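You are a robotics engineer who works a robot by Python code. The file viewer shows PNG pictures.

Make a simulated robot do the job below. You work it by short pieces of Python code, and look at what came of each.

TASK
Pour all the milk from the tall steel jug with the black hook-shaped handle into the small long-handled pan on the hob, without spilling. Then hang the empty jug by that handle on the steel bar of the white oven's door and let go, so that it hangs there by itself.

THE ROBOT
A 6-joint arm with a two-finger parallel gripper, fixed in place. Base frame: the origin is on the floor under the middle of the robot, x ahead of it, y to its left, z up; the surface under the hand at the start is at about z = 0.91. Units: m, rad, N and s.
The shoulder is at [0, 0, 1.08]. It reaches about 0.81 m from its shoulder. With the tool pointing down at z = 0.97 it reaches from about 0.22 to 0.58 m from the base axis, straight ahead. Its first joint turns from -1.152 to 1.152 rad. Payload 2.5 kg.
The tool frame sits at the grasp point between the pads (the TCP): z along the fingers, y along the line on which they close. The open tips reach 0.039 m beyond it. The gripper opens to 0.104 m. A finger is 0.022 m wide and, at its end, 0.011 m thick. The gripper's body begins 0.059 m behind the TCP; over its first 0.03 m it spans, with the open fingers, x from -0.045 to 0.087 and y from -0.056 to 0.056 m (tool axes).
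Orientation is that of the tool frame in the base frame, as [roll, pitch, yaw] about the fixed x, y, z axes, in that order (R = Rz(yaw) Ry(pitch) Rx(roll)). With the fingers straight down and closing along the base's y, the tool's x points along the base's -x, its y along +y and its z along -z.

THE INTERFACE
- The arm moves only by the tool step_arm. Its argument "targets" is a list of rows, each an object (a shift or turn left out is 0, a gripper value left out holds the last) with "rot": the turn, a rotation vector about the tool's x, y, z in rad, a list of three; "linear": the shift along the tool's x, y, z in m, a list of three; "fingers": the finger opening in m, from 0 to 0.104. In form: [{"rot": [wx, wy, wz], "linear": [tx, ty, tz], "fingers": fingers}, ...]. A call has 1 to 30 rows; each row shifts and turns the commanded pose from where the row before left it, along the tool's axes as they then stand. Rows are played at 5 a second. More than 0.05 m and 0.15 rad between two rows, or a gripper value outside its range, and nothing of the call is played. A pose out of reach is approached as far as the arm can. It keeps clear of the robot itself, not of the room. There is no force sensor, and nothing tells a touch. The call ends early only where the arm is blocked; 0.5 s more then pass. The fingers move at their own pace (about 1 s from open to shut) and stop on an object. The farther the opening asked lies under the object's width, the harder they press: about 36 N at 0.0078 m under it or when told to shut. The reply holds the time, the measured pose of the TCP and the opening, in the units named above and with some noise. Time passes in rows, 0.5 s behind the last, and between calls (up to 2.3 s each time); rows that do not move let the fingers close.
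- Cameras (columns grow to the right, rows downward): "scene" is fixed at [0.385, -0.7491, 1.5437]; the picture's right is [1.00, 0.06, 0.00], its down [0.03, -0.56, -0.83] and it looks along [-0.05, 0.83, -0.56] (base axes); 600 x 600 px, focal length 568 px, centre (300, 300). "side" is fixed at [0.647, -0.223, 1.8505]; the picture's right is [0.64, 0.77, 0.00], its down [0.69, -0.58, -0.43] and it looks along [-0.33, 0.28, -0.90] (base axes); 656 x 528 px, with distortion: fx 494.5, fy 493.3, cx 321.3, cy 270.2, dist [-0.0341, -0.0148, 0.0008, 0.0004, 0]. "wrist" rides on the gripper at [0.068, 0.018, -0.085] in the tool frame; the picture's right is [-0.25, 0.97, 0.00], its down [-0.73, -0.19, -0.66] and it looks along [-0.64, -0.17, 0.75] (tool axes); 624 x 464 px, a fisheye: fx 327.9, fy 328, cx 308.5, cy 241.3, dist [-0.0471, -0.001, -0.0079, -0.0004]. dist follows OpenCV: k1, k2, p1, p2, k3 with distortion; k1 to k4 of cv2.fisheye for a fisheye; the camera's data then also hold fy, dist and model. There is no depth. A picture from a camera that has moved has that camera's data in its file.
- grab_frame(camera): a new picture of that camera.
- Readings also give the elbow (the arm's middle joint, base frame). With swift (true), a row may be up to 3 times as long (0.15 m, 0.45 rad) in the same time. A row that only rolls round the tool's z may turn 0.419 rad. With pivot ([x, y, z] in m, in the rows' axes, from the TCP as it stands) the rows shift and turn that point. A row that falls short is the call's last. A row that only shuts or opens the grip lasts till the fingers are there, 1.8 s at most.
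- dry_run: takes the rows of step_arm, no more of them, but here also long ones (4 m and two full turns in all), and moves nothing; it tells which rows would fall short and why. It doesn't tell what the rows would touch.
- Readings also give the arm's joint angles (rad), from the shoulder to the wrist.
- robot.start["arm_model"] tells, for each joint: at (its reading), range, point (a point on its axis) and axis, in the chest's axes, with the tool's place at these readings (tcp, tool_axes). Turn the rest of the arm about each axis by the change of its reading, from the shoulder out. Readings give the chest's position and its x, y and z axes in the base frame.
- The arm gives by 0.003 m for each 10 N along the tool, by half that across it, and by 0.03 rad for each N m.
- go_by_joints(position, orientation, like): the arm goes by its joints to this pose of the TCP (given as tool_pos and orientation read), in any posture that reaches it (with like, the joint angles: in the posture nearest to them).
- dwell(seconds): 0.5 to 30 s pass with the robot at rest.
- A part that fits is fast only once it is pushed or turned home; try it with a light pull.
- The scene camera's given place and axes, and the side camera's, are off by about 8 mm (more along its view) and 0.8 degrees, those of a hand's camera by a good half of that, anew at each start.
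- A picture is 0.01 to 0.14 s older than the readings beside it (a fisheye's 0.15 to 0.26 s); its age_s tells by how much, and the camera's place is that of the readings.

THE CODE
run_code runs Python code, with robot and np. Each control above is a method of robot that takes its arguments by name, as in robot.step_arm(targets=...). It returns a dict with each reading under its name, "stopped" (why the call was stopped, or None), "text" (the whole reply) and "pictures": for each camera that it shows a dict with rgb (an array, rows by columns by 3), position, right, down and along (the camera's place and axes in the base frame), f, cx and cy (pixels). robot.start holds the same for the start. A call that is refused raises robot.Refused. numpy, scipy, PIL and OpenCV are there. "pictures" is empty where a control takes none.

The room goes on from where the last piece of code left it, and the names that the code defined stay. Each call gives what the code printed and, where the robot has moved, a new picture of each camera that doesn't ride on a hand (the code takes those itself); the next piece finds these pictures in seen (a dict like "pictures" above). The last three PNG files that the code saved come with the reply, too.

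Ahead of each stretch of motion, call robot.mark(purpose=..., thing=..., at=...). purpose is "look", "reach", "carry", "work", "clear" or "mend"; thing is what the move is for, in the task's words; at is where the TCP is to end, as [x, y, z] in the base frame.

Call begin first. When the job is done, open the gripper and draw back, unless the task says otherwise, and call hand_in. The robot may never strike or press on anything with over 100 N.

Request:
begin()

```text
The code runs in /workdir/runs/start0.
time_s: 0.0
tool_pos: [0.2103, 0.2015, 1.3206]
orientation: [3.14, 0.0, 3.142]
opening: 0.1041
joint angles: [-0.761, 0.065, 0.0, 1.145, -0.988, 2.506, -0.229]
elbow: [0.0341, 0.0333, 1.411]
chest position: [0.0002, -0.0002, 1.079]
chest axes: [[1.0, 0.0002, 0.0], [-0.0002, 1.0, 0.0], [0.0, 0.0, 1.0]]
at 0 s; pictures: scene, side
```

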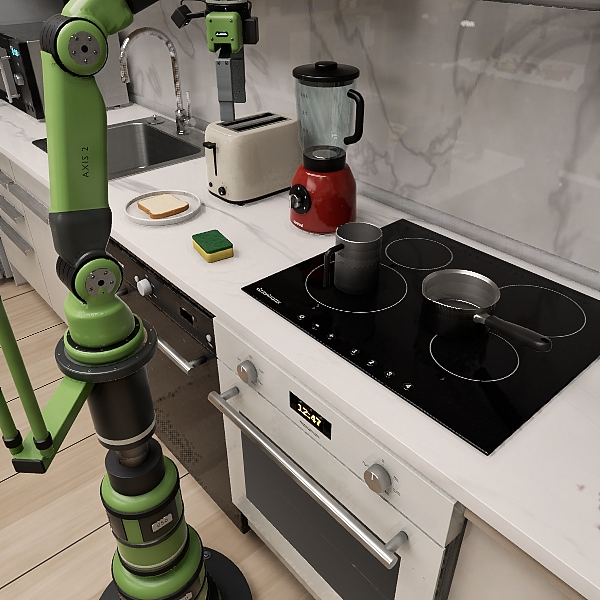

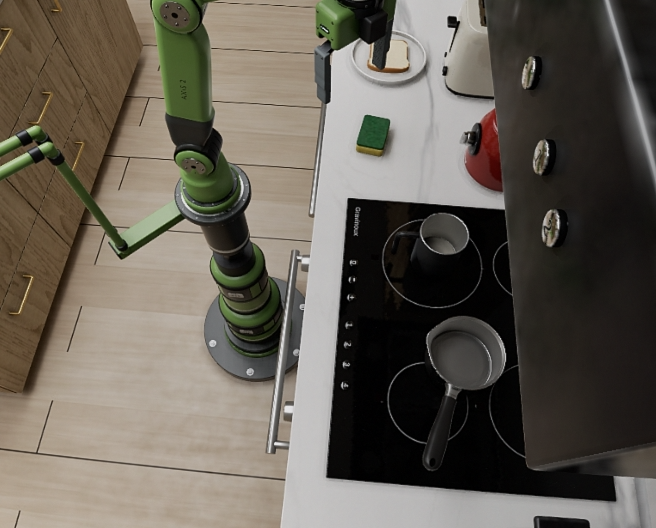

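```python
import numpy as np, cv2
from PIL import Image
s=robot.start
for k,v in s.items():
    if k!='pictures': print(k, v)
for c,p in s['pictures'].items():
    print(c,{k:v for k,v in p.items() if k!='rgb'}, p['rgb'].shape)
print([m for m in dir(robot) if not m.startswith('_')])
w=robot.grab_frame(camera='wrist')
print({k:v for k,v in w.items() if k!='pictures'})
print({k:v for k,v in w['pictures']['wrist'].items() if k!='rgb'})
Image.fromarray(w['pictures']['wrist']['rgb']).save('w0.png')
def crop(p,box,name,sc=5,gamma=1.0):
    a=p['rgb'] if isinstance(p,dict) else p
    a=(255*(a/255.)**gamma).astype(np.uint8)
    im=Image.fromarray(a).crop(box); im=im.resize((im.width*sc,im.height*sc),Image.BICUBIC); im.save(name)
crop(s['pictures']['scene'],(300,200,560,380),'c1.png',4,0.55)
crop(s['pictures']['side'],(370,190,530,400),'c2.png',5,0.55)
```

```text
stopped None
text time_s: 0.0
tool_pos: [0.2103, 0.2015, 1.3206]
orientation: [3.14, 0.0, 3.142]
opening: 0.1041
joint angles: [-0.761, 0.065, 0.0, 1.145, -0.988, 2.506, -0.229]
elbow: [0.0341, 0.0333, 1.411]
chest position: [0.0002, -0.0002, 1.079]
chest axes: [[1.0, 0.0002, 0.0], [-0.0002, 1.0, 0.0], [0.0, 0.0, 1.0]]
time_s 0.0
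tool_pos [0.2103, 0.2015, 1.3206]
orientation [3.14, 0.0, 3.142]
opening 0.1041
joint angles [-0.761, 0.065, 0.0, 1.145, -0.988, 2.506, -0.229]
elbow [0.0341, 0.0333, 1.411]
chest position [0.0002, -0.0002, 1.079]
chest axes [[1.0, 0.0002, 0.0], [-0.0002, 1.0, 0.0], [0.0, 0.0, 1.0]]
arm_model {'at': [-0.76027, 0.06388, 0.0, 1.14459, -0.98786, 2.50594, -0.22794], 'range': [[-1.11701, 1.11701], [-1.46608, 2.05949], [0.0, 0.0], [0.03491, 2.56563], [-2.86234, 2.86234], [-2.86234, 2.86234], [-3.00197, 3.00197]], 'point': [[0.0, 0.0, -0.115], [0.0, 0.0, 0.0], [0.0046, 0.0044, 0.0988], [0.0351, 0.0333, 0.3276], [0.0866, 0.0823, 0.3838], [0.211, 0.2006, 0.4489], [0.211, 0.2008, 0.3849]], 'axis': [[0.0, 0.0, -1.0], [-0.6891, 0.7247, 0.0], [0.0, 0.0, 0.0], [-0.6891, 0.7247, 0.0], [0.6776, 0.6444, 0.3544], [0.1961, 0.8443, -0.4988], [0.0002, 0.0016, -1.0]], 'slides': [False, False, False, False, False, False, False], 'tcp': [0.211, 0.201, 0.2404], 'tool_axes': [[-1.0, 0.0004, -0.0002], [0.0004, 1.0, 0.0016], [0.0002, 0.0016, -1.0]]}
scene {'position': array([ 0.385 , -0.7491,  1.5437]), 'right': array([0.9984, 0.0569, 0.    ]), 'down': array([ 0.0317, -0.5566, -0.8302]), 'along': array([-0.0472,  0.8288, -0.5575]), 'f': 567.5, 'cx': 300.0, 'cy': 300.0, 'age_s': 0.098} (600, 600, 3)
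wrist {'position': array([0.1431, 0.2184, 1.4051]), 'right': array([0.2524, 0.9676, 0.0022]), 'down': array([ 0.7296, -0.1918,  0.6565]), 'along': array([ 0.6357, -0.164 , -0.7543]), 'f': 327.9, 'cx': 308.5, 'cy': 241.3, 'fy': 328.0, 'dist': array([-0.0471, -0.001 , -0.0079, -0.0004]), 'model': 'fisheye', 'age_s': 0.221} (464, 624, 3)
side {'position': array([ 0.647 , -0.223 ,  1.8505]), 'right': array([0.6411, 0.7674, 0.    ]), 'down': array([ 0.691 , -0.5773, -0.435 ]), 'along': array([-0.3339,  0.2789, -0.9004]), 'f': 494.5, 'cx': 321.3, 'cy': 270.2, 'fy': 493.3, 'dist': array([-0.0341, -0.0148,  0.0008,  0.0004,  0.    ]), 'model': 'radial', 'age_s': 0.11} (528, 656, 3)
['Refused', 'start']
{'stopped': None, 'text': 'taken', 'taken': ''}
{'position': array([0.1431, 0.2184, 1.4051]), 'right': array([0.2524, 0.9676, 0.0022]), 'down': array([ 0.7296, -0.1918,  0.6565]), 'along': array([ 0.6357, -0.164 , -0.7543]), 'f': 327.9, 'cx': 308.5, 'cy': 241.3, 'fy': 328.0, 'dist': array([-0.0471, -0.001 , -0.0079, -0.0004]), 'model': 'fisheye', 'age_s': 0.221}
at 0 s; pictures: w0.png, c1.png, c2.png
```

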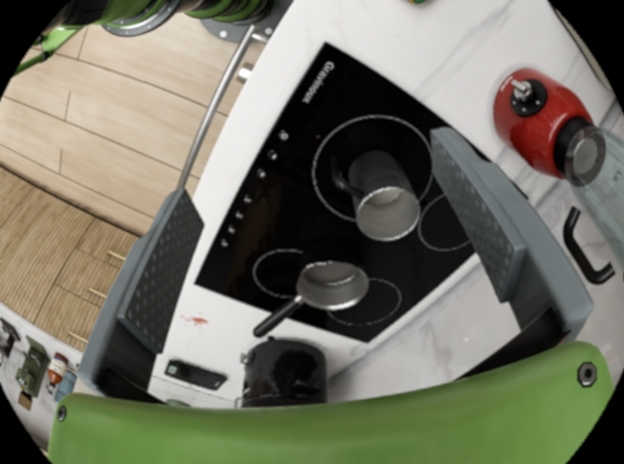

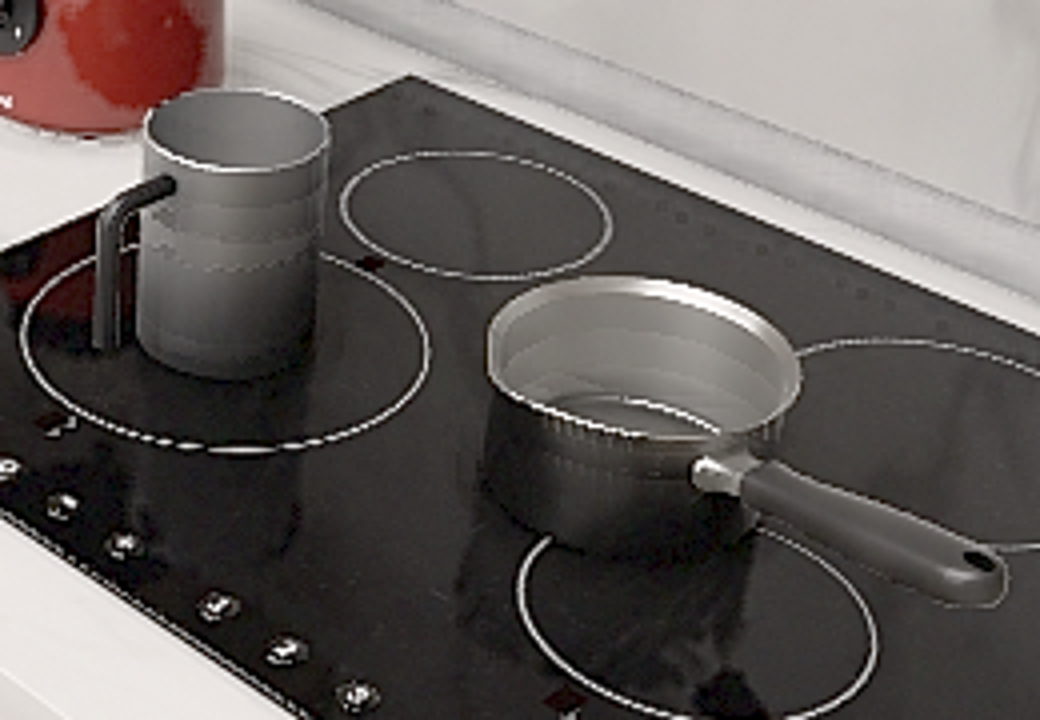

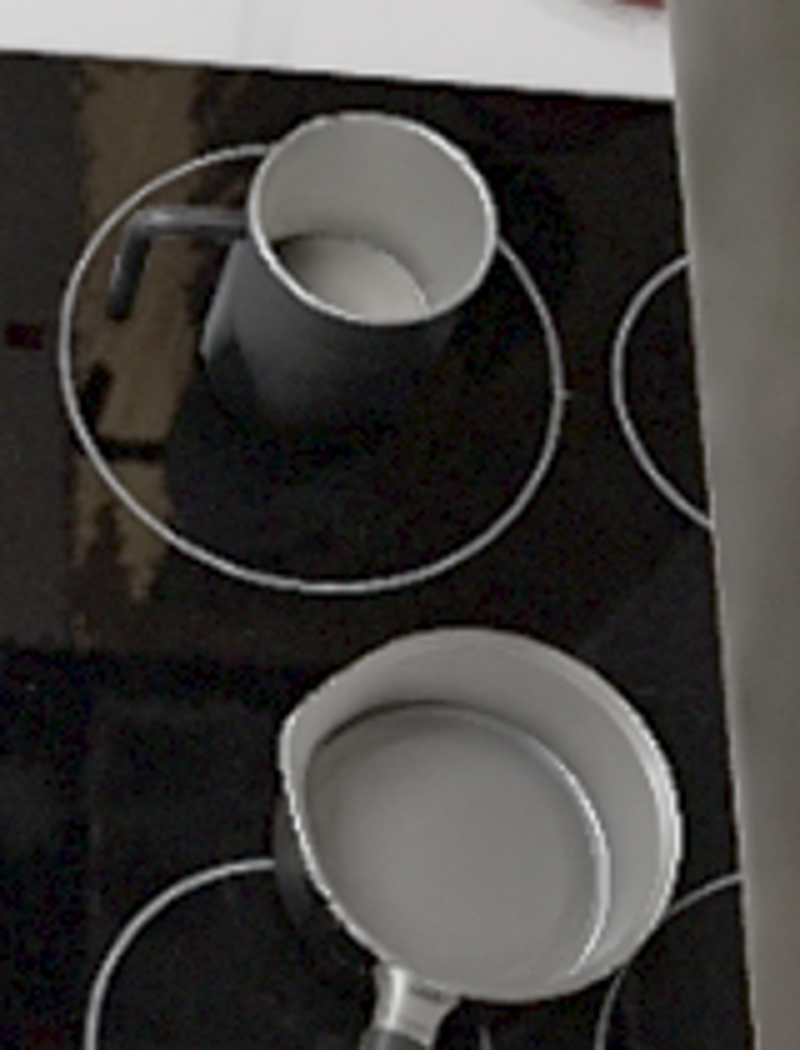

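```python
from scipy.spatial.transform import Rotation as Rot
from scipy.optimize import least_squares
np.set_printoptions(precision=4,suppress=True,linewidth=160)
def avg(cam,n=6):
    ps=[robot.grab_frame(camera=cam)['pictures'][cam] for i in range(n)]
    p=dict(ps[-1]); p['rgb']=np.mean([q['rgb'].astype(float) for q in ps],0)
    for k in ['position','right','down','along']: p[k]=np.mean([q[k] for q in ps],0)
    return p
def camR(p):
    M=np.array([p['right'],p['down'],p['along']]).T
    u,_,vt=np.linalg.svd(M); return u@vt
def proj(p,X):
    X=np.atleast_2d(np.array(X,float)); Y=(X-p['position'])@camR(p)
    fy=p.get('fy',p['f'])
    if p.get('model')=='fisheye':
        r=np.hypot(Y[:,0],Y[:,1]); th=np.arctan2(r,Y[:,2]); k=p['dist']
        td=th*(1+k[0]*th**2+k[1]*th**4+k[2]*th**6+k[3]*th**8)
        x=Y[:,0]/r*td; y=Y[:,1]/r*td
    else:
        x=Y[:,0]/Y[:,2]; y=Y[:,1]/Y[:,2]
        if 'dist' in p:
            k1,k2,p1,p2,k3=p['dist']; r2=x*x+y*y; f=1+k1*r2+k2*r2**2+k3*r2**3
            x,y=x*f+2*p1*x*y+p2*(r2+2*x*x), y*f+p1*(r2+2*y*y)+2*p2*x*y
    return np.c_[x*p['f']+p['cx'],y*fy+p['cy']]
def ray(p,uv):
    fy=p.get('fy',p['f']); K=np.array([[p['f'],0,p['cx']],[0,fy,p['cy']],[0,0,1]])
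    pt=np.array(uv,float).reshape(1,1,2)
    if p.get('model')=='fisheye': xy=cv2.fisheye.undistortPoints(pt,K,np.array(p['dist']))[0,0]
    else: xy=cv2.undistortPoints(pt,K,np.array(p.get('dist',np.zeros(5))))[0,0]
    d=camR(p)@np.r_[xy,1]; return d/np.linalg.norm(d)
def onz(p,uv,z):
    d=ray(p,uv); return p['position']+d*(z-p['position'][2])/d[2]
def tri(obs):
    A=np.zeros((3,3)); b=np.zeros(3)
    for p,uv in obs:
        d=ray(p,uv); M=np.eye(3)-np.outer(d,d); A+=M; b+=M@p['position']
    X=np.linalg.solve(A,b); return X,[ (proj(p,X)[0]-uv).round(1) for p,uv in obs]
from PIL import ImageDraw
def view(p,box,name,sc=5,gamma=0.6,pts=None,lines=None,grid=10):
    a=np.clip(255*(p['rgb']/255.)**gamma,0,255).astype(np.uint8)
    im=Image.fromarray(a).crop(box); im=im.resize((im.width*sc,im.height*sc),Image.BICUBIC)
    d=ImageDraw.Draw(im)
    T=lambda uv:((uv[0]-box[0]+.5)*sc,(uv[1]-box[1]+.5)*sc)
    if grid:
        for u in range((box[0]//grid+1)*grid,box[2],grid):
            x=T((u,0))[0]; d.line([(x,0),(x,6)],fill=(255,255,0)); d.text((x-8,7),str(u),fill=(255,255,0))
        for v in range((box[1]//grid+1)*grid,box[3],grid):
            y=T((0,v))[1]; d.line([(0,y),(6,y)],fill=(255,255,0)); d.text((8,y-5),str(v),fill=(255,255,0))
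    if pts is not None:
        for q in proj(p,pts):
            x,y=T(q); d.ellipse([x-1.5,y-1.5,x+1.5,y+1.5],fill=(255,0,0))
    if lines is not None:
        for L in lines:
            d.line([T(q) for q in proj(p,L)],fill=(0,255,255),width=1)
    im.save(name)
S0=avg('scene',8); D0=avg('side',8); W0=avg('wrist',8)
view(S0,(190,330,450,590),'a.png',4,0.9)
view(D0,(240,180,400,490),'b.png',4,0.8)
view(W0,(170,0,490,350),'c.png',4,0.6)
```

```text
at 0 s; pictures: a.png, b.png, c.png
```

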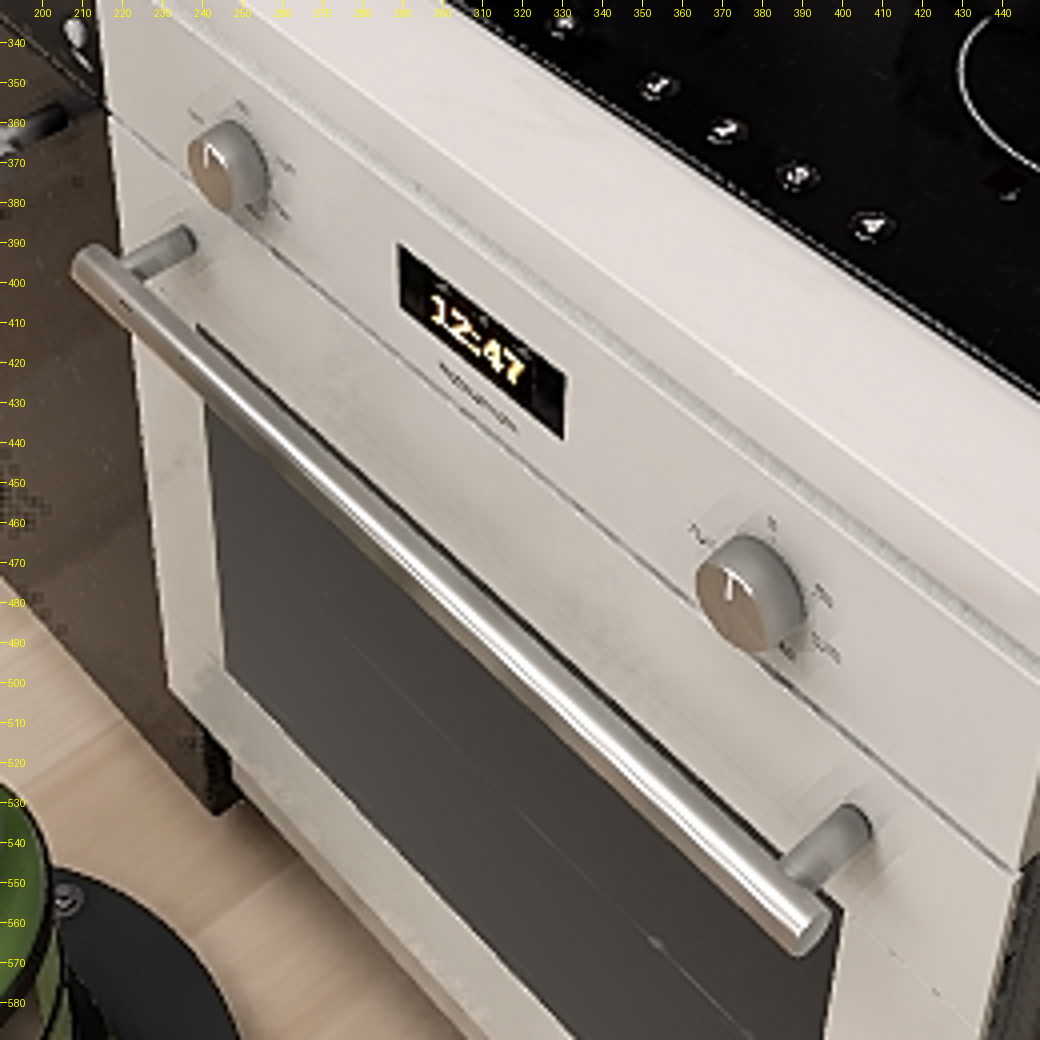

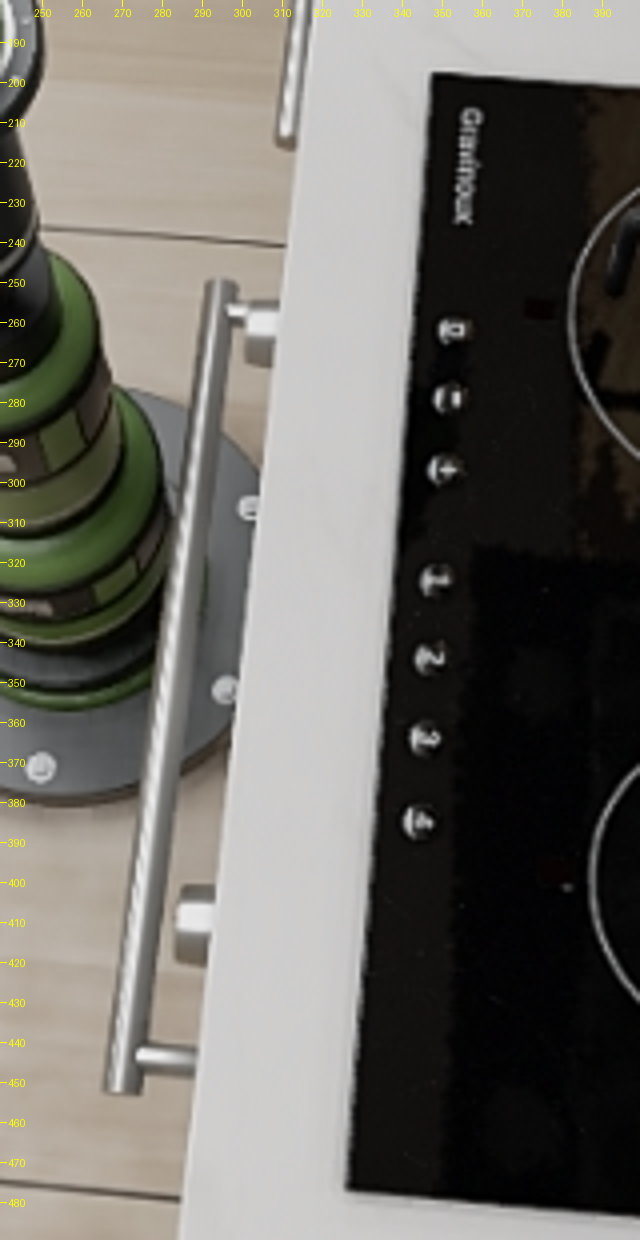

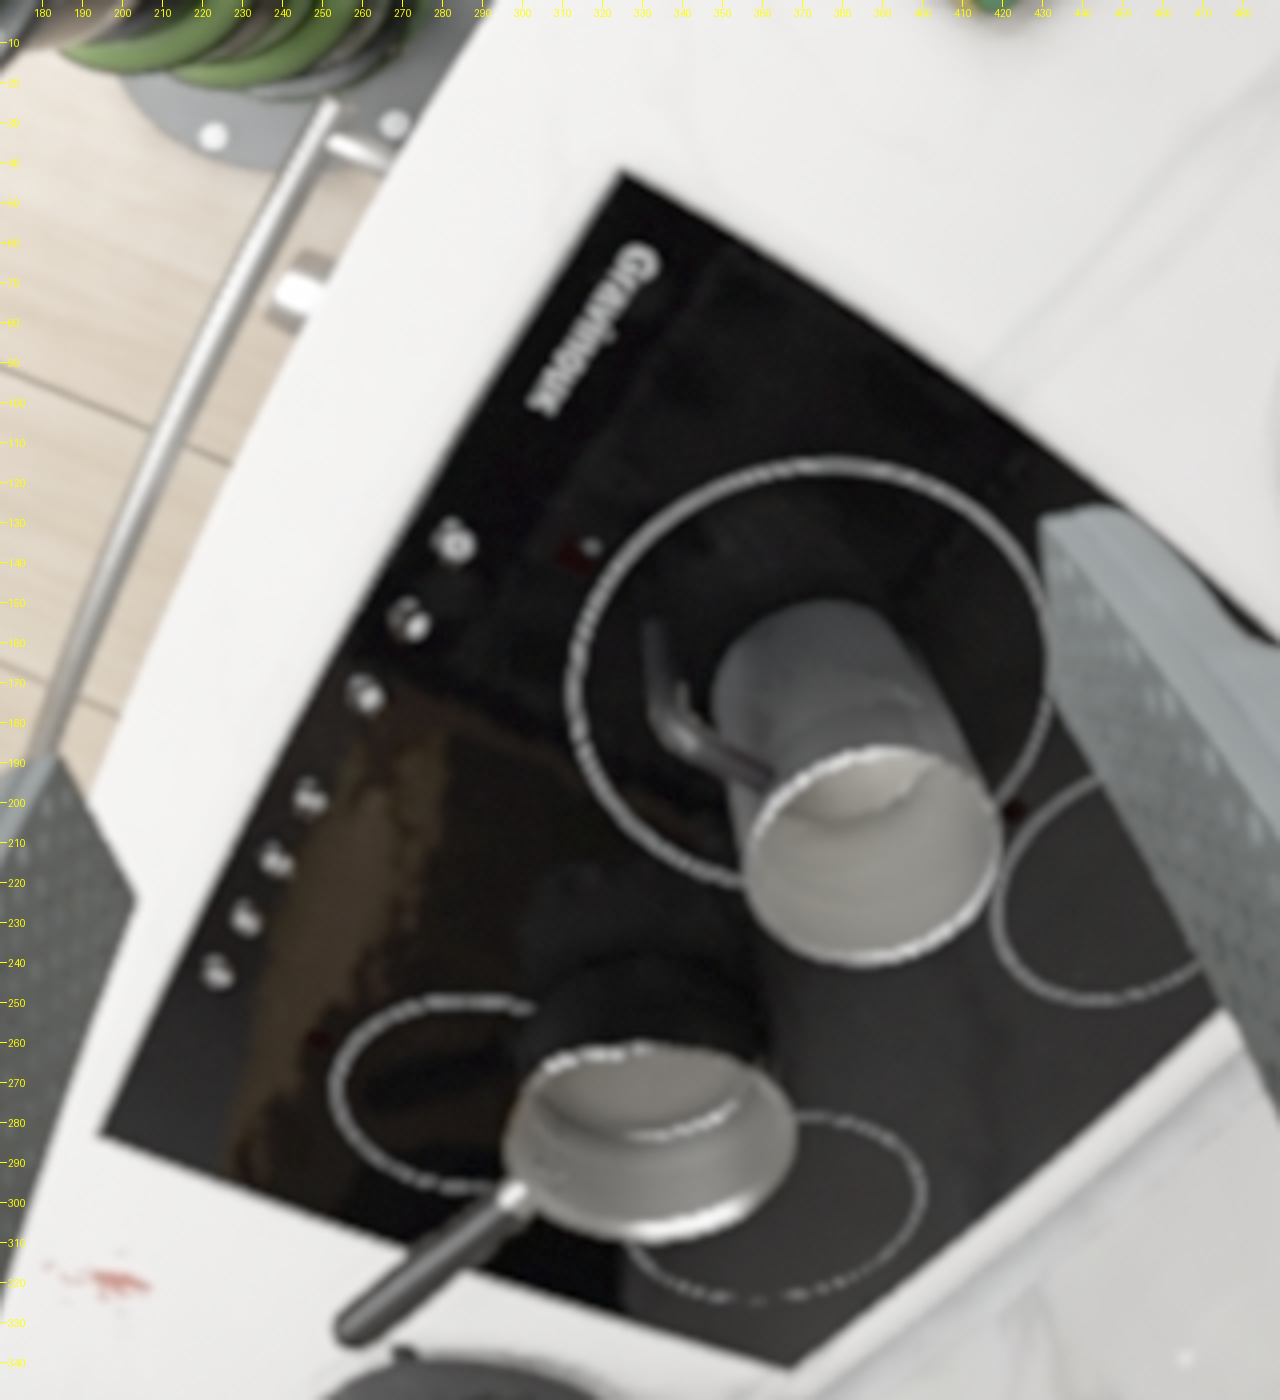

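```python
view(S0,(230,205,430,405),'a.png',6,0.6)
view(S0,(400,240,600,470),'b.png',5,0.6)
view(D0,(380,190,630,510),'c.png',4,0.6)
```

```text
at 0 s; pictures: a.png, b.png, c.png
```

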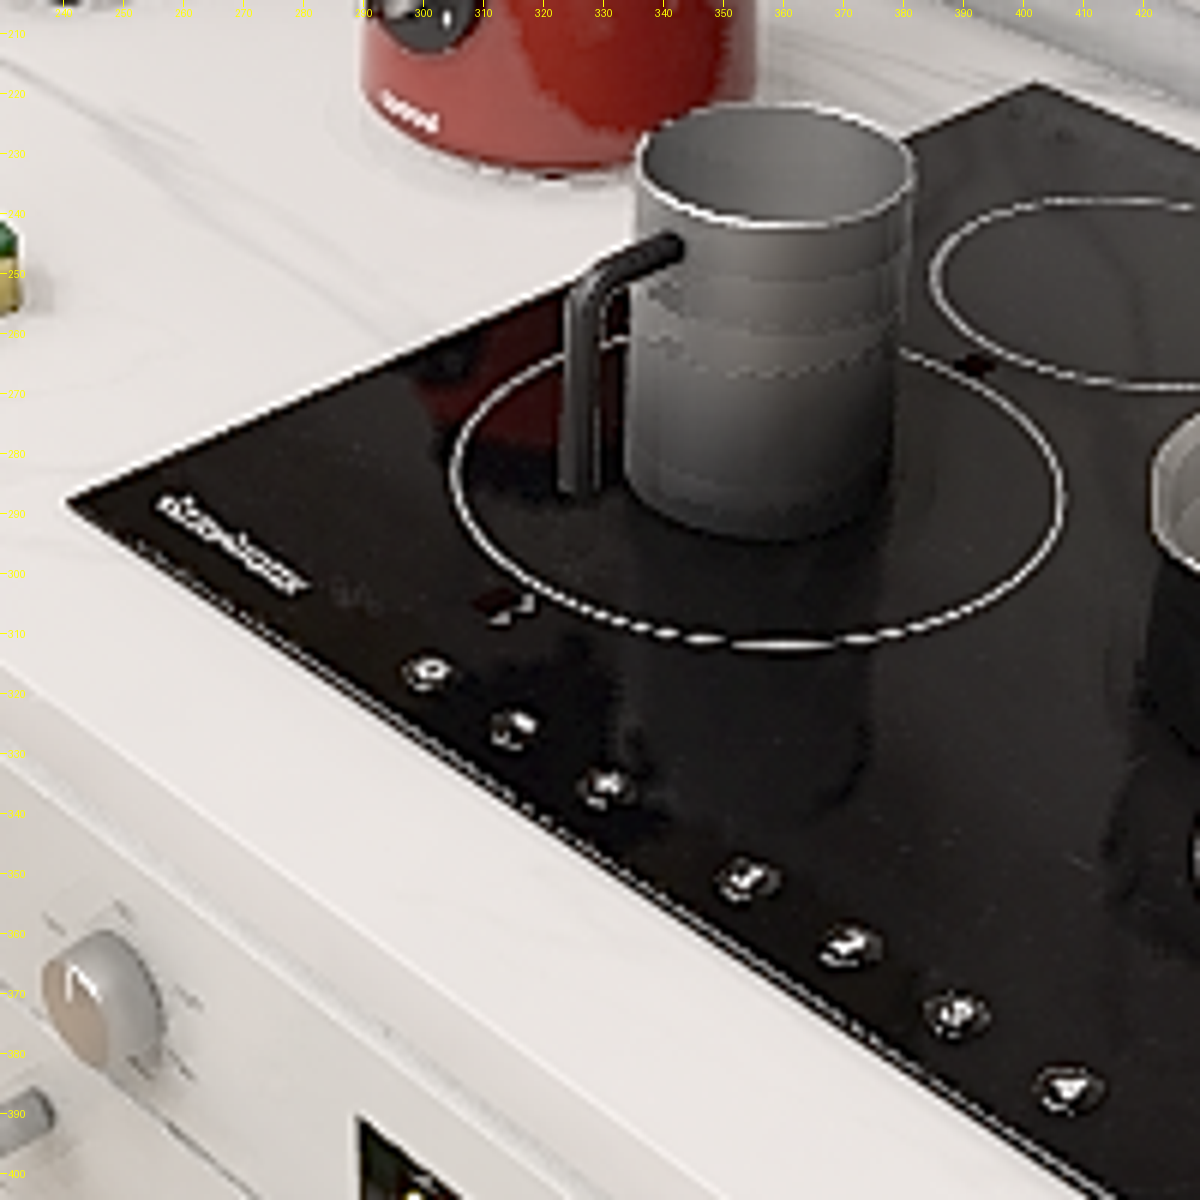

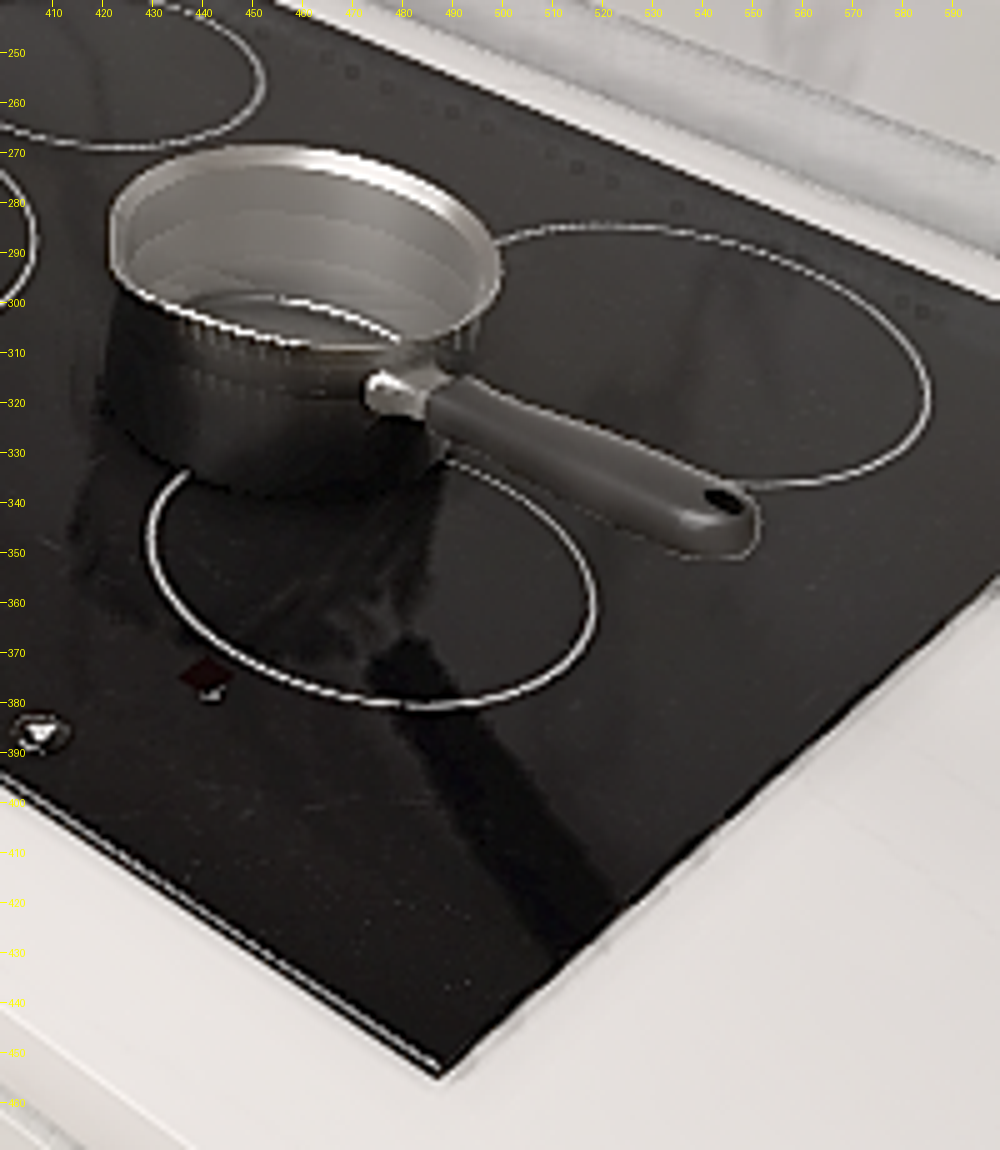

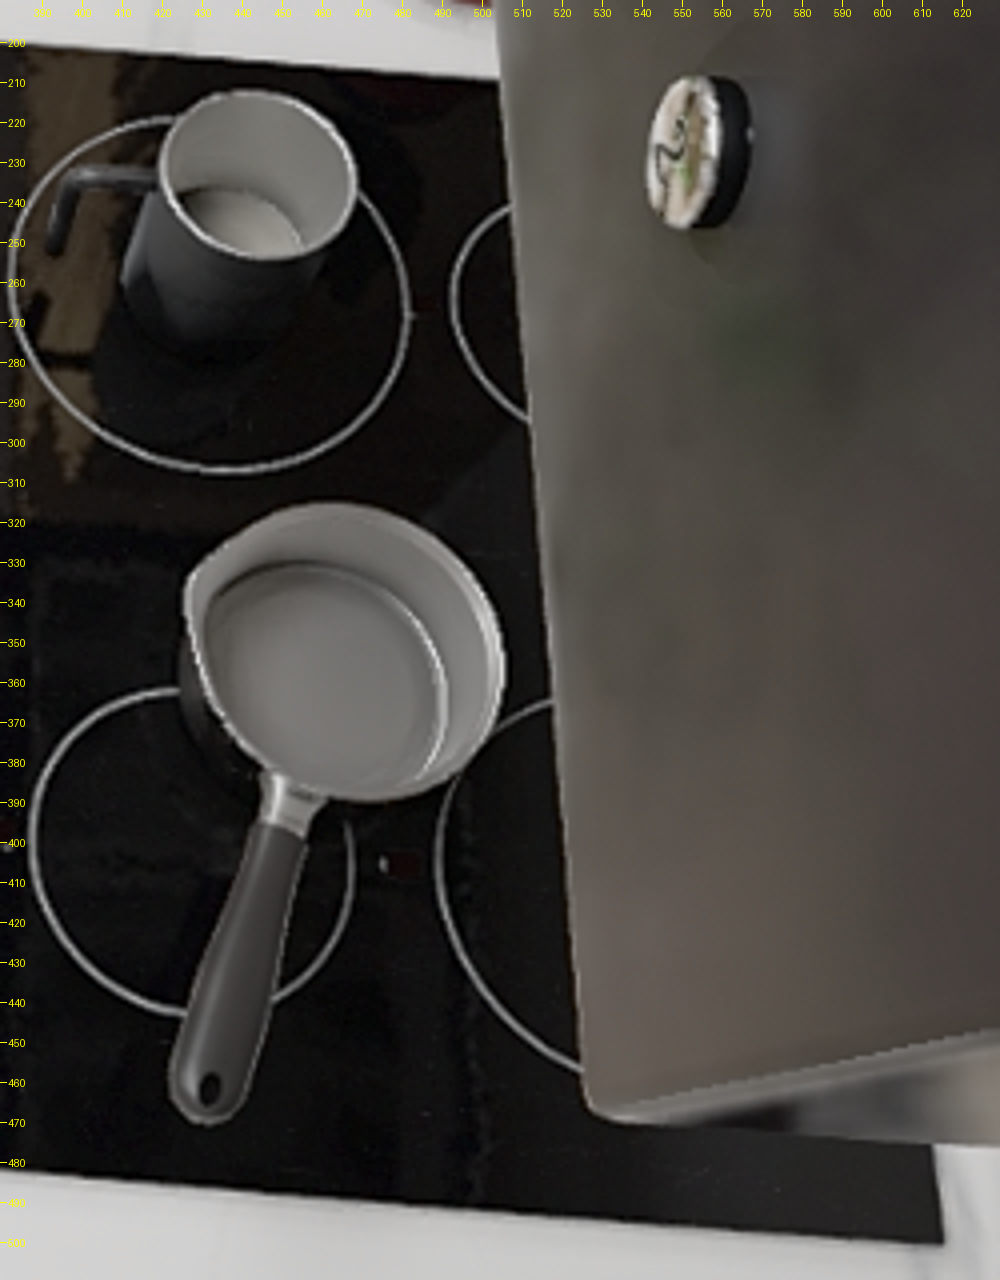

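```python
obs={
 'FL':{'S':(240.5,288.0),'D':(347.25,197.75),'W0':(325,41.5)},
 'FR':{'S':(487.1,453.5),'D':(325.75,477),'W0':(193.75,283.25)},
 'BR':{'D':(615.5,500.5),'W0':(367.5,342.25)},
 'BL':{'S':(402.2,218.2)},
 'bP':{'S':(300.8,316.3),'D':(352.5,262),'W0':(283,134.75)},
 'bm':{'S':(315.3,325.8),'D':(351.5,279.25),'W0':(271.75,154.5)},
 'bp':{'S':(330.5,335.8),'D':(350.25,296.75),'W0':(260.75,172.75)},
 'b1':{'S':(354.2,351.3),'D':(348,324.5),'W0':(246.75,199)},
 'b2':{'S':(371.2,362.2),'D':(346.75,344),'W0':(238.5,214.5)},
 'b3':{'S':(389.2,373.5),'D':(345.5,364.25),'W0':(231,229)},
 'b4':{'S':(407.7,385.7),'D':(344,385),'W0':(223.75,242.5)},
 'barL':{'S':(211.5,394.25),'D':(294.75,249.75),'W0':(252.75,25)},
 'barR':{'S':(392.5,562),'D':(270,452.5)},
 'hole':{'S':(543.9,339.3),'D':(431.7,461.3)},
}
raw={'S':S0,'D':D0,'W0':W0}
for k,o in obs.items():
    if len(o)>1: print(k,*tri([(raw[c],np.array(uv)) for c,uv in o.items()]))
def Rof(o): return Rot.from_euler('xyz',o).as_matrix()
toolR={'W0':Rof(s['orientation'])}
def adj(p,d,Rt=None):
    q=dict(p); dp=d[:3]; dr=d[3:]
    if Rt is not None: dp=Rt@dp; dr=Rt@dr
    R=Rot.from_rotvec(dr).as_matrix()@camR(p)
    q['position']=p['position']+dp; q['right'],q['down'],q['along']=R.T
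    return q
hobpts=['FL','FR','BR','BL','bP','bm','bp','b1','b2','b3','b4']
def BA(obs,raw,verbose=True):
    names=list(obs)
    X0=[]
    for k in names:
        o=obs[k]
        X0.append(tri([(raw[c],np.array(uv)) for c,uv in o.items()])[0] if len(o)>1 else onz(raw[list(o)[0]],list(o.values())[0],0.915))
    def cams(x):
        C={}
        for c in raw:
            C[c]=adj(raw[c],x[0:6]) if c=='S' else adj(raw[c],x[6:12]) if c=='D' else adj(raw[c],x[12:18],toolR[c])
        return C
    def res(x):
        C=cams(x); X=dict(zip(names,x[19:].reshape(-1,3))); r=[]
        for k in names:
            for c,uv in obs[k].items(): r+=list((proj(C[c],X[k])[0]-uv)/(0.5 if c in 'SD' else 0.8))
            if k in hobpts: r.append((X[k][2]-x[18])/0.0007)
        r+=list(x[0:3]/0.006)+list(x[3:6]/0.009)+list(x[6:9]/0.006)+list(x[9:12]/0.009)+list(x[12:15]/0.003)+list(x[15:18]/0.006)
        r.append((x[18]-0.915)/0.006)
        r.append((X['barL'][2]-X['barR'][2])/0.0007)
        u=lambda v:v/np.linalg.norm(v)
        e1=u(X['FR']-X['FL'])
        r.append(e1@(X['BR']-X['FR'])/0.0007); r+=list((X['BL']-X['FL']-X['BR']+X['FR'])[:2]/0.0007)
        r.append(np.cross(e1,X['barR']-X['barL'])[2]/0.001)
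        return np.array(r)
    sol=least_squares(res,np.r_[np.zeros(18),0.915,np.ravel(X0)],x_scale=0.01)
    x=sol.x; C=cams(x); X=dict(zip(names,x[19:].reshape(-1,3)))
    if verbose:
        print('cost',sol.cost,x[:6],x[6:12],x[12:18],x[18])
        for k in names: print(k,X[k],{c:(proj(C[c],X[k])[0]-uv).round(1).tolist() for c,uv in obs[k].items()})
    return x,C,X
xb,C,X=BA(obs,raw)
```

```text
FL [0.1988 0.2311 0.91  ] [array([-3.4, -0.3]), array([1. , 1.1]), array([0.9, 2.3])]
FR [ 0.617  -0.1867  0.913 ] [array([-1.7, -0.2]), array([0.5, 1. ]), array([-0.1,  0.2])]
BR [0.9756 0.1774 0.9134] [array([ 1.3, -0.5]), array([-0.7, -0.3])]
bP [0.3307 0.1295 0.915 ] [array([-3. ,  0.1]), array([0.8, 1.1]), array([0.7, 1.8])]
bm [0.3597 0.1011 0.9149] [array([-2.9, -0. ]), array([0.8, 1.2]), array([0.6, 1.5])]
bp [0.388  0.0724 0.915 ] [array([-3.1, -0.1]), array([0.7, 1.5]), array([0.8, 1.5])]
b1 [0.4307 0.0293 0.916 ] [array([-2.8, -0.3]), array([0.9, 1.5]), array([0.3, 0.9])]
b2 [0.4592 0.0011 0.9159] [array([-2.7, -0.1]), array([1. , 1.4]), array([0.2, 0.9])]
b3 [ 0.4879 -0.0271  0.9162] [array([-2.7,  0.1]), array([1. , 1.2]), array([0.1, 0.9])]
b4 [ 0.516  -0.0558  0.9167] [array([-2.5,  0.1]), array([0.8, 1.2]), array([0.1, 0.8])]
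barL [0.1437 0.1089 0.725 ] [array([-4. , -0.6]), array([0.2, 1.2]), array([1.7, 2.1])]
barR [ 0.4963 -0.2405  0.7223] [array([-1.6, -0.8]), array([0.3, 1.2])]
hole [ 0.712  -0.0479  1.0156] [array([-2.2, -0.7]), array([0.6, 2.1])]
cost 16.692867927333456 [ 0.0012 -0.0047 -0.0039  0.0111  0.0018  0.0114] [-0.003   0.0044  0.0035 -0.0031 -0.0008 -0.001 ] [-0.0005  0.0001  0.0013 -0.0013 -0.0041  0.0055] 0.920482776675831
FL [0.1963 0.2295 0.9198] {'S': [0.5, -0.7], 'D': [-0.3, -0.3], 'W0': [-0.9, 0.2]}
FR [ 0.6121 -0.1853  0.9196] {'S': [0.5, -0.5], 'D': [-0.6, -0.3], 'W0': [-0.6, 0.6]}
BR [0.9711 0.1744 0.9205] {'D': [0.0, -0.1], 'W0': [-0.5, -0.0]}
BL [0.5553 0.5891 0.9202] {'S': [-0.0, -0.4]}
bP [0.3268 0.1306 0.9208] {'S': [0.1, 0.4], 'D': [0.0, -0.2], 'W0': [0.2, -0.2]}
bm [0.3556 0.1023 0.9207] {'S': [0.1, 0.2], 'D': [0.0, -0.1], 'W0': [0.1, -0.1]}
bp [0.3839 0.0738 0.9206] {'S': [-0.2, 0.0], 'D': [-0.0, 0.2], 'W0': [0.4, 0.1]}
b1 [0.4264 0.0311 0.9208] {'S': [-0.2, 0.1], 'D': [0.2, 0.3], 'W0': [0.1, -0.4]}
b2 [0.4549 0.003  0.9207] {'S': [-0.2, 0.2], 'D': [0.3, 0.1], 'W0': [0.0, -0.1]}
b3 [ 0.4836 -0.0251  0.9208] {'S': [-0.2, 0.4], 'D': [0.4, -0.0], 'W0': [0.0, 0.1]}
b4 [ 0.5117 -0.0536  0.9209] {'S': [-0.1, 0.5], 'D': [0.3, -0.1], 'W0': [0.2, -0.0]}
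barL [0.1412 0.1106 0.7295] {'S': [-0.3, 0.0], 'D': [0.0, 0.5], 'W0': [0.8, -0.0]}
barR [ 0.4919 -0.2391  0.7293] {'S': [0.1, -0.2], 'D': [-0.4, 0.1]}
hole [ 0.707  -0.0448  1.019 ] {'S': [0.0, 0.0], 'D': [-0.0, -0.0]}
at 0 s; pictures: none, as the robot has not moved
```

```python
S,D,W=C['S'],C['D'],C['W0']
def cv(box,sc,pts): return [(box[0]+x/sc-.5,box[1]+y/sc-.5) for x,y in pts]
jr={'S':cv((230,205),6,[(639,160),(660,126),(720,105),(780,103),(850,117),(895,143),(912,172),(895,202),(850,220),(790,225),(720,217),(665,195)]),
    'D':cv((380,190),4,[(161,165),(175,122),(210,98),(250,92),(300,104),(340,138),(355,185),(343,227),(315,250),(278,259),(225,249),(180,213)]),
    'W0':cv((170,0),4,[(748,870),(765,815),(815,768),(885,750),(950,765),(990,805),(998,850),(975,905),(925,947),(860,962),(800,947),(760,910)])}
def fitcirc(ob,x0,C):
    def res(x):
        r=[]
        for c,pts in ob.items():
            for uv in pts:
                P=onz(C[c],uv,x[2]); r.append(np.hypot(*(P[:2]-x[:2]))-x[3])
        return np.array(r)*1000
    so=least_squares(res,x0); return so.x,so.fun.round(1)
jug,r=fitcirc(jr,[0.4,0.23,1.03,0.04],C); print('jug',jug,r)
pr={'S':cv((400,240),5,[(135,182),(190,153),(260,145),(340,152),(420,180),(480,225),(501,270),(485,310),(440,337),(370,349),(300,346)]),
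    'D':cv((380,190),4,[(270,518),(335,503),(400,515),(460,560),(495,620),(504,665),(490,730),(450,775),(390,799),(240,742)]),
    'W0':cv((170,0),4,[(650,1043),(720,1053),(775,1085),(797,1130),(775,1185),(720,1225),(650,1240),(580,1230)])}
pan,r=fitcirc(pr,[0.57,0.1,1.0,0.07],C); print('pan',pan,r)
print('root',tri([(S,np.array(cv((230,205),6,[(676,247)])[0])),(W,np.array(cv((170,0),4,[(778,778)])[0]))]))
print('corner',tri([(S,np.array(cv((230,205),6,[(588,292)])[0])),(D,np.array(cv((380,190),4,[(72,180)])[0])),(W,np.array(cv((170,0),4,[(672,722)])[0]))]))
print('tip',tri([(S,np.array(cv((230,205),6,[(580,492)])[0])),(D,np.array(cv((380,190),4,[(52,250)])[0])),(W,np.array(cv((170,0),4,[(652,622)])[0]))]))
def circ(c,r,z,n=48):
    a=np.linspace(0,2*np.pi,n+1); return np.c_[c[0]+r*np.cos(a),c[1]+r*np.sin(a),np.full(n+1,z)]
L=[circ(jug,jug[3],jug[2]),circ(jug,jug[3],0.9205),circ(pan,pan[3],pan[2]),circ(pan,pan[3]-0.008,0.9205),circ(jug,jug[3]-0.002,0.97)]
view(S,(300,205,510,350),'a.png',6,0.5,lines=L)
view(D,(380,200,520,400),'b.png',6,0.5,lines=L)
view(W,(290,130,430,320),'c.png',6,0.5,lines=L)
```

```text
jug [0.4328 0.2598 1.0402 0.0457] [-0.3  0.   0.1 -0.9 -2.4 -3.2 -1.8 -0.1  0.2 -0.8 -0.7 -0.5  0.2  1.   0.5  0.1  0.4  0.5  0.3  1.2  1.   0.3 -0.6 -1.2  0.2  0.1  0.7  0.2 -0.2 -0.   0.2
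  0.6  2.2  2.1  0.6  0.1]
pan [0.6179 0.1415 0.9914 0.07  ] [-1.4 -0.2 -0.6 -0.1 -1.6 -2.7 -1.8 -0.6  0.4  0.5  0.8 -1.7 -0.5  1.2  0.5 -0.1 -0.  -0.3 -1.1 -1.4 -2.2  1.9  0.7  0.4  0.7  0.4  2.9  3.6  2.4]
root (array([0.4011, 0.2313, 1.0231]), [array([ 0.3, -0.2]), array([-0.2, -0.5])])
corner (array([0.3724, 0.1998, 1.0214]), [array([-0.3,  0.3]), array([ 0.2, -0.2]), array([-0.1,  0.4])])
tip (array([0.3713, 0.1992, 0.9469]), [array([-0.4,  0.3]), array([-0.3, -0.1]), array([0.6, 0.8])])
at 0 s; pictures: a.png, b.png, c.png
```

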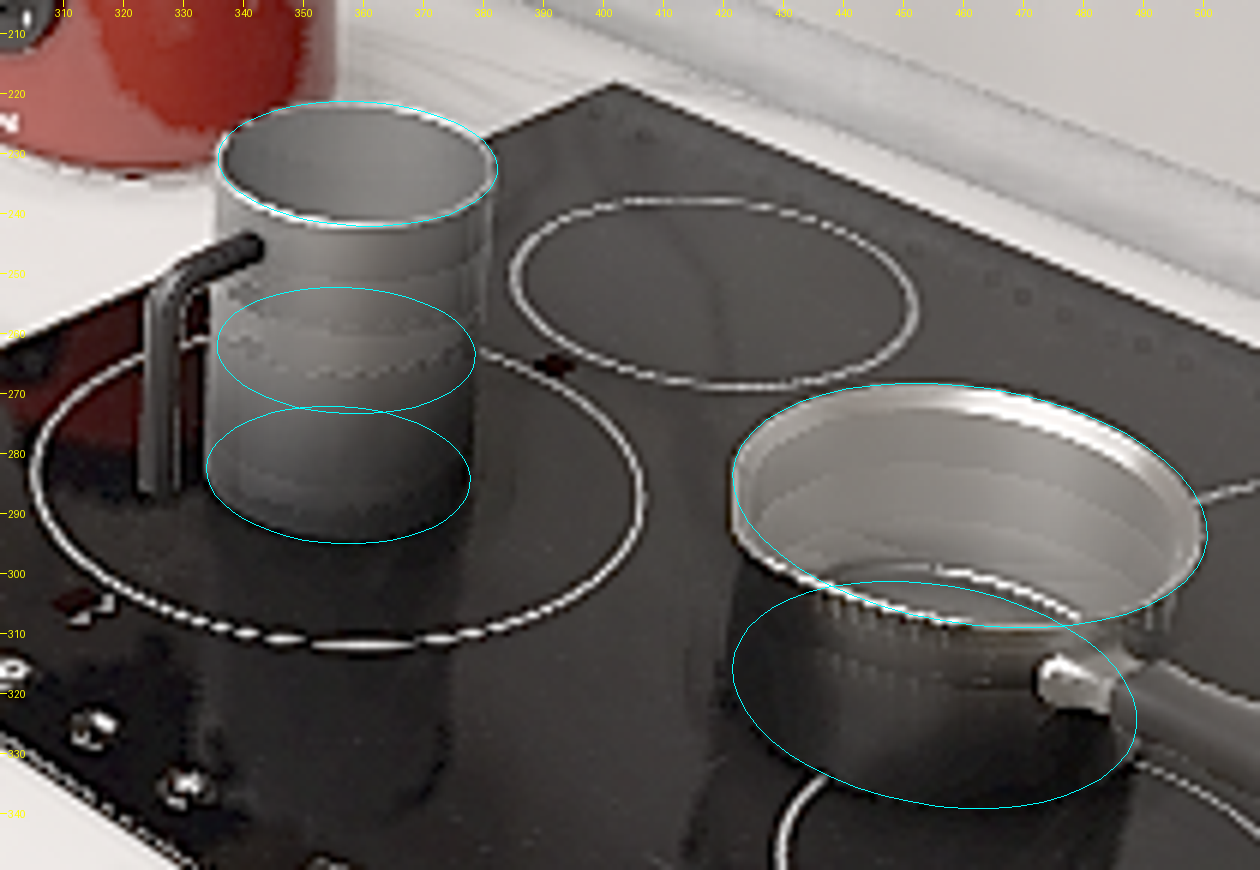

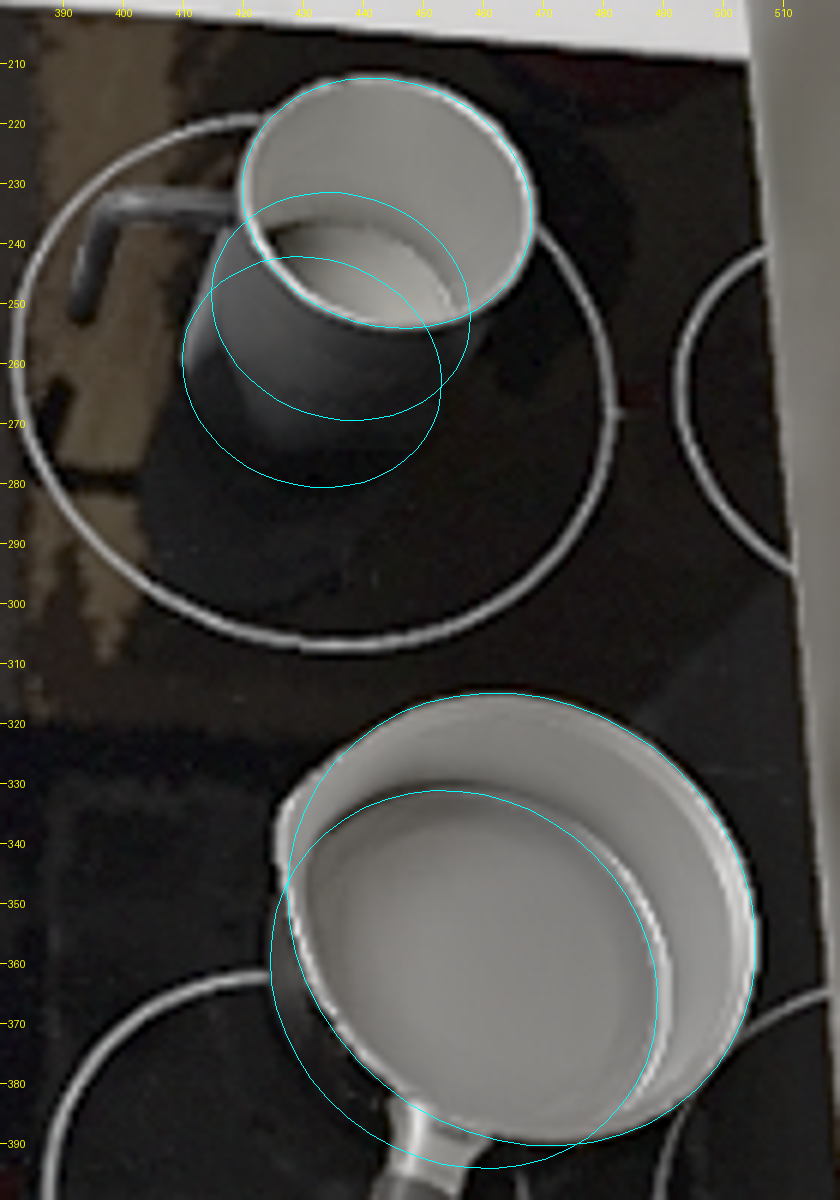

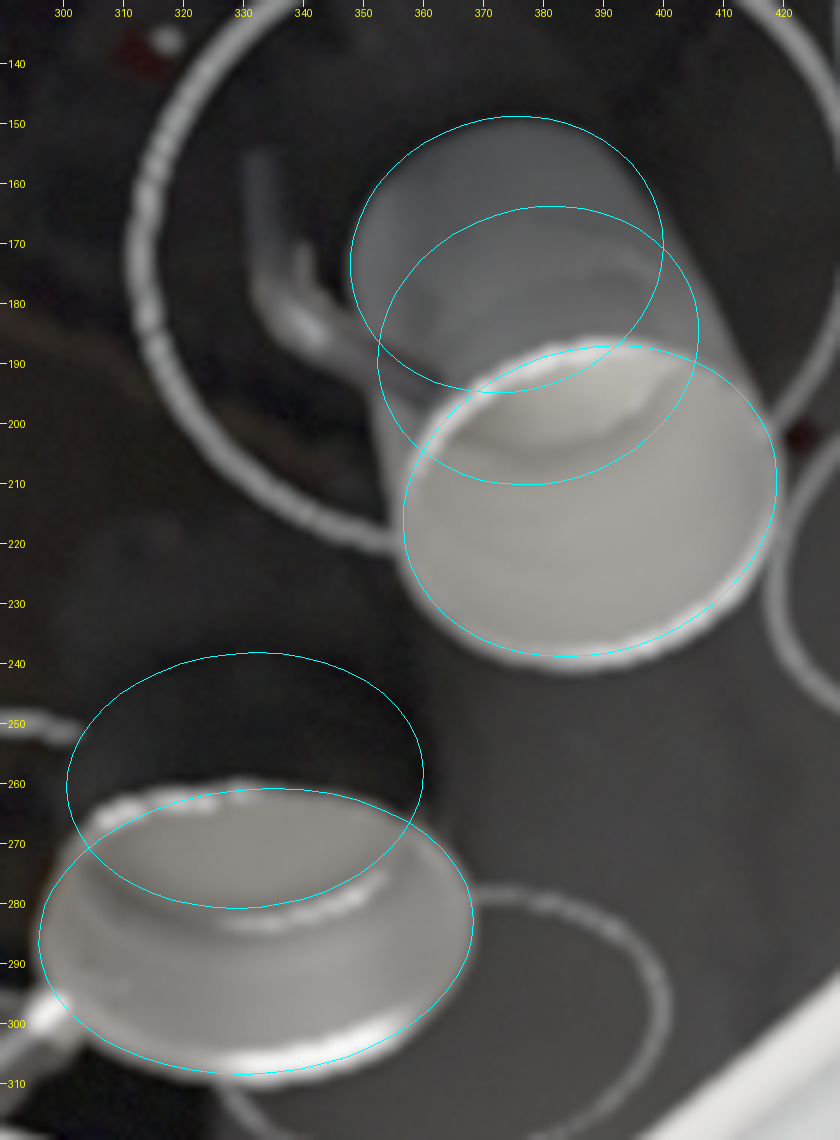

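```python
e1=(X['FR']-X['FL']); e1[2]=0; e1/=np.linalg.norm(e1); e2=np.cross([0,0,1],e1); ez=np.array([0,0,1.])
print(e1,e2)
def sdz(P): P=np.array(P); return np.array([P@e1,P@e2,P[2]])
def B(s_,d_,z_): return s_*e1+d_*e2+z_*ez
def ond(p,uv,d):
    r=ray(p,uv); return p['position']+r*(d-p['position']@e2)/(r@e2)
print('bar',sdz(X['barL']),sdz(X['barR']))
A=lambda pts:cv((190,330),4,pts)
for uv in A([(186,238),(855,820)]): print('post foot',sdz(onz(S,uv,0.7294)))
for uv in A([(130,272),(792,875)]): print('post head',sdz(onz(S,uv,0.7294)))
for uv in A([(400,120),(735,370),(1000,560)]): print('counter top edge',sdz(onz(S,uv,0.914)))
for uv in cv((240,180),4,[(290,200),(240,680),(185,1190)]): print('counter edge side',sdz(onz(D,uv,0.914)))
print('knobR',sdz(tri([(S,np.array(A([(733,605)])[0])),(D,np.array(cv((240,180),4,[(177,924)])[0]))])[0]))
print('knobL',sdz(tri([(S,np.array(A([(210,174)])[0])),(D,np.array(cv((240,180),4,[(246,335)])[0]))])[0]))
print('jug',sdz(jug[:3]),'pan',sdz(pan[:3]))
T0=np.array(s['tool_pos']); R0=Rof(s['orientation'])
def box_lines(T,R,lo,hi):
    import itertools
    P=np.array(list(itertools.product(*zip(lo,hi)))); out=[]
    for i in range(8):
        for j in range(i+1,8):
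            if (P[i]!=P[j]).sum()==1: out.append(T+P[[i,j]]@R.T)
    return out
L=box_lines(T0,R0,(-0.045,-0.056,-0.089),(0.087,0.056,-0.059))+box_lines(T0,R0,(-0.011,0.052,-0.02),(0.011,0.063,0.039))+box_lines(T0,R0,(-0.011,-0.063,-0.02),(0.011,-0.052,0.039))
view(S,(150,0,300,140),'a.png',7,0.7,lines=L)
view(D,(290,0,430,120),'b.png',7,0.7,lines=L)
view(W,(0,0,624,464),'c.png',2,0.8,lines=L[12:],grid=50)
```

```text
[ 0.708  -0.7063  0.    ] [ 0.7063  0.708  -0.    ]
bar [0.0218 0.178  0.7295] [0.5171 0.1781 0.7293]
post foot [0.0426 0.2263 0.7294]
post foot [0.4975 0.2264 0.7294]
post head [0.0446 0.1894 0.7294]
post head [0.497  0.1893 0.7294]
counter top edge [0.2162 0.2293 0.914 ]
counter top edge [0.4134 0.2285 0.914 ]
counter top edge [0.5351 0.2307 0.914 ]
counter edge side [0.0638 0.23   0.914 ]
counter edge side [0.3368 0.2315 0.914 ]
counter edge side [0.5706 0.2318 0.914 ]
knobR [0.4412 0.2064 0.8232]
knobL [0.1025 0.2057 0.8228]
jug [0.123  0.4896 1.0402] pan [0.3375 0.5365 0.9914]
at 0 s; pictures: a.png, b.png, c.png
```

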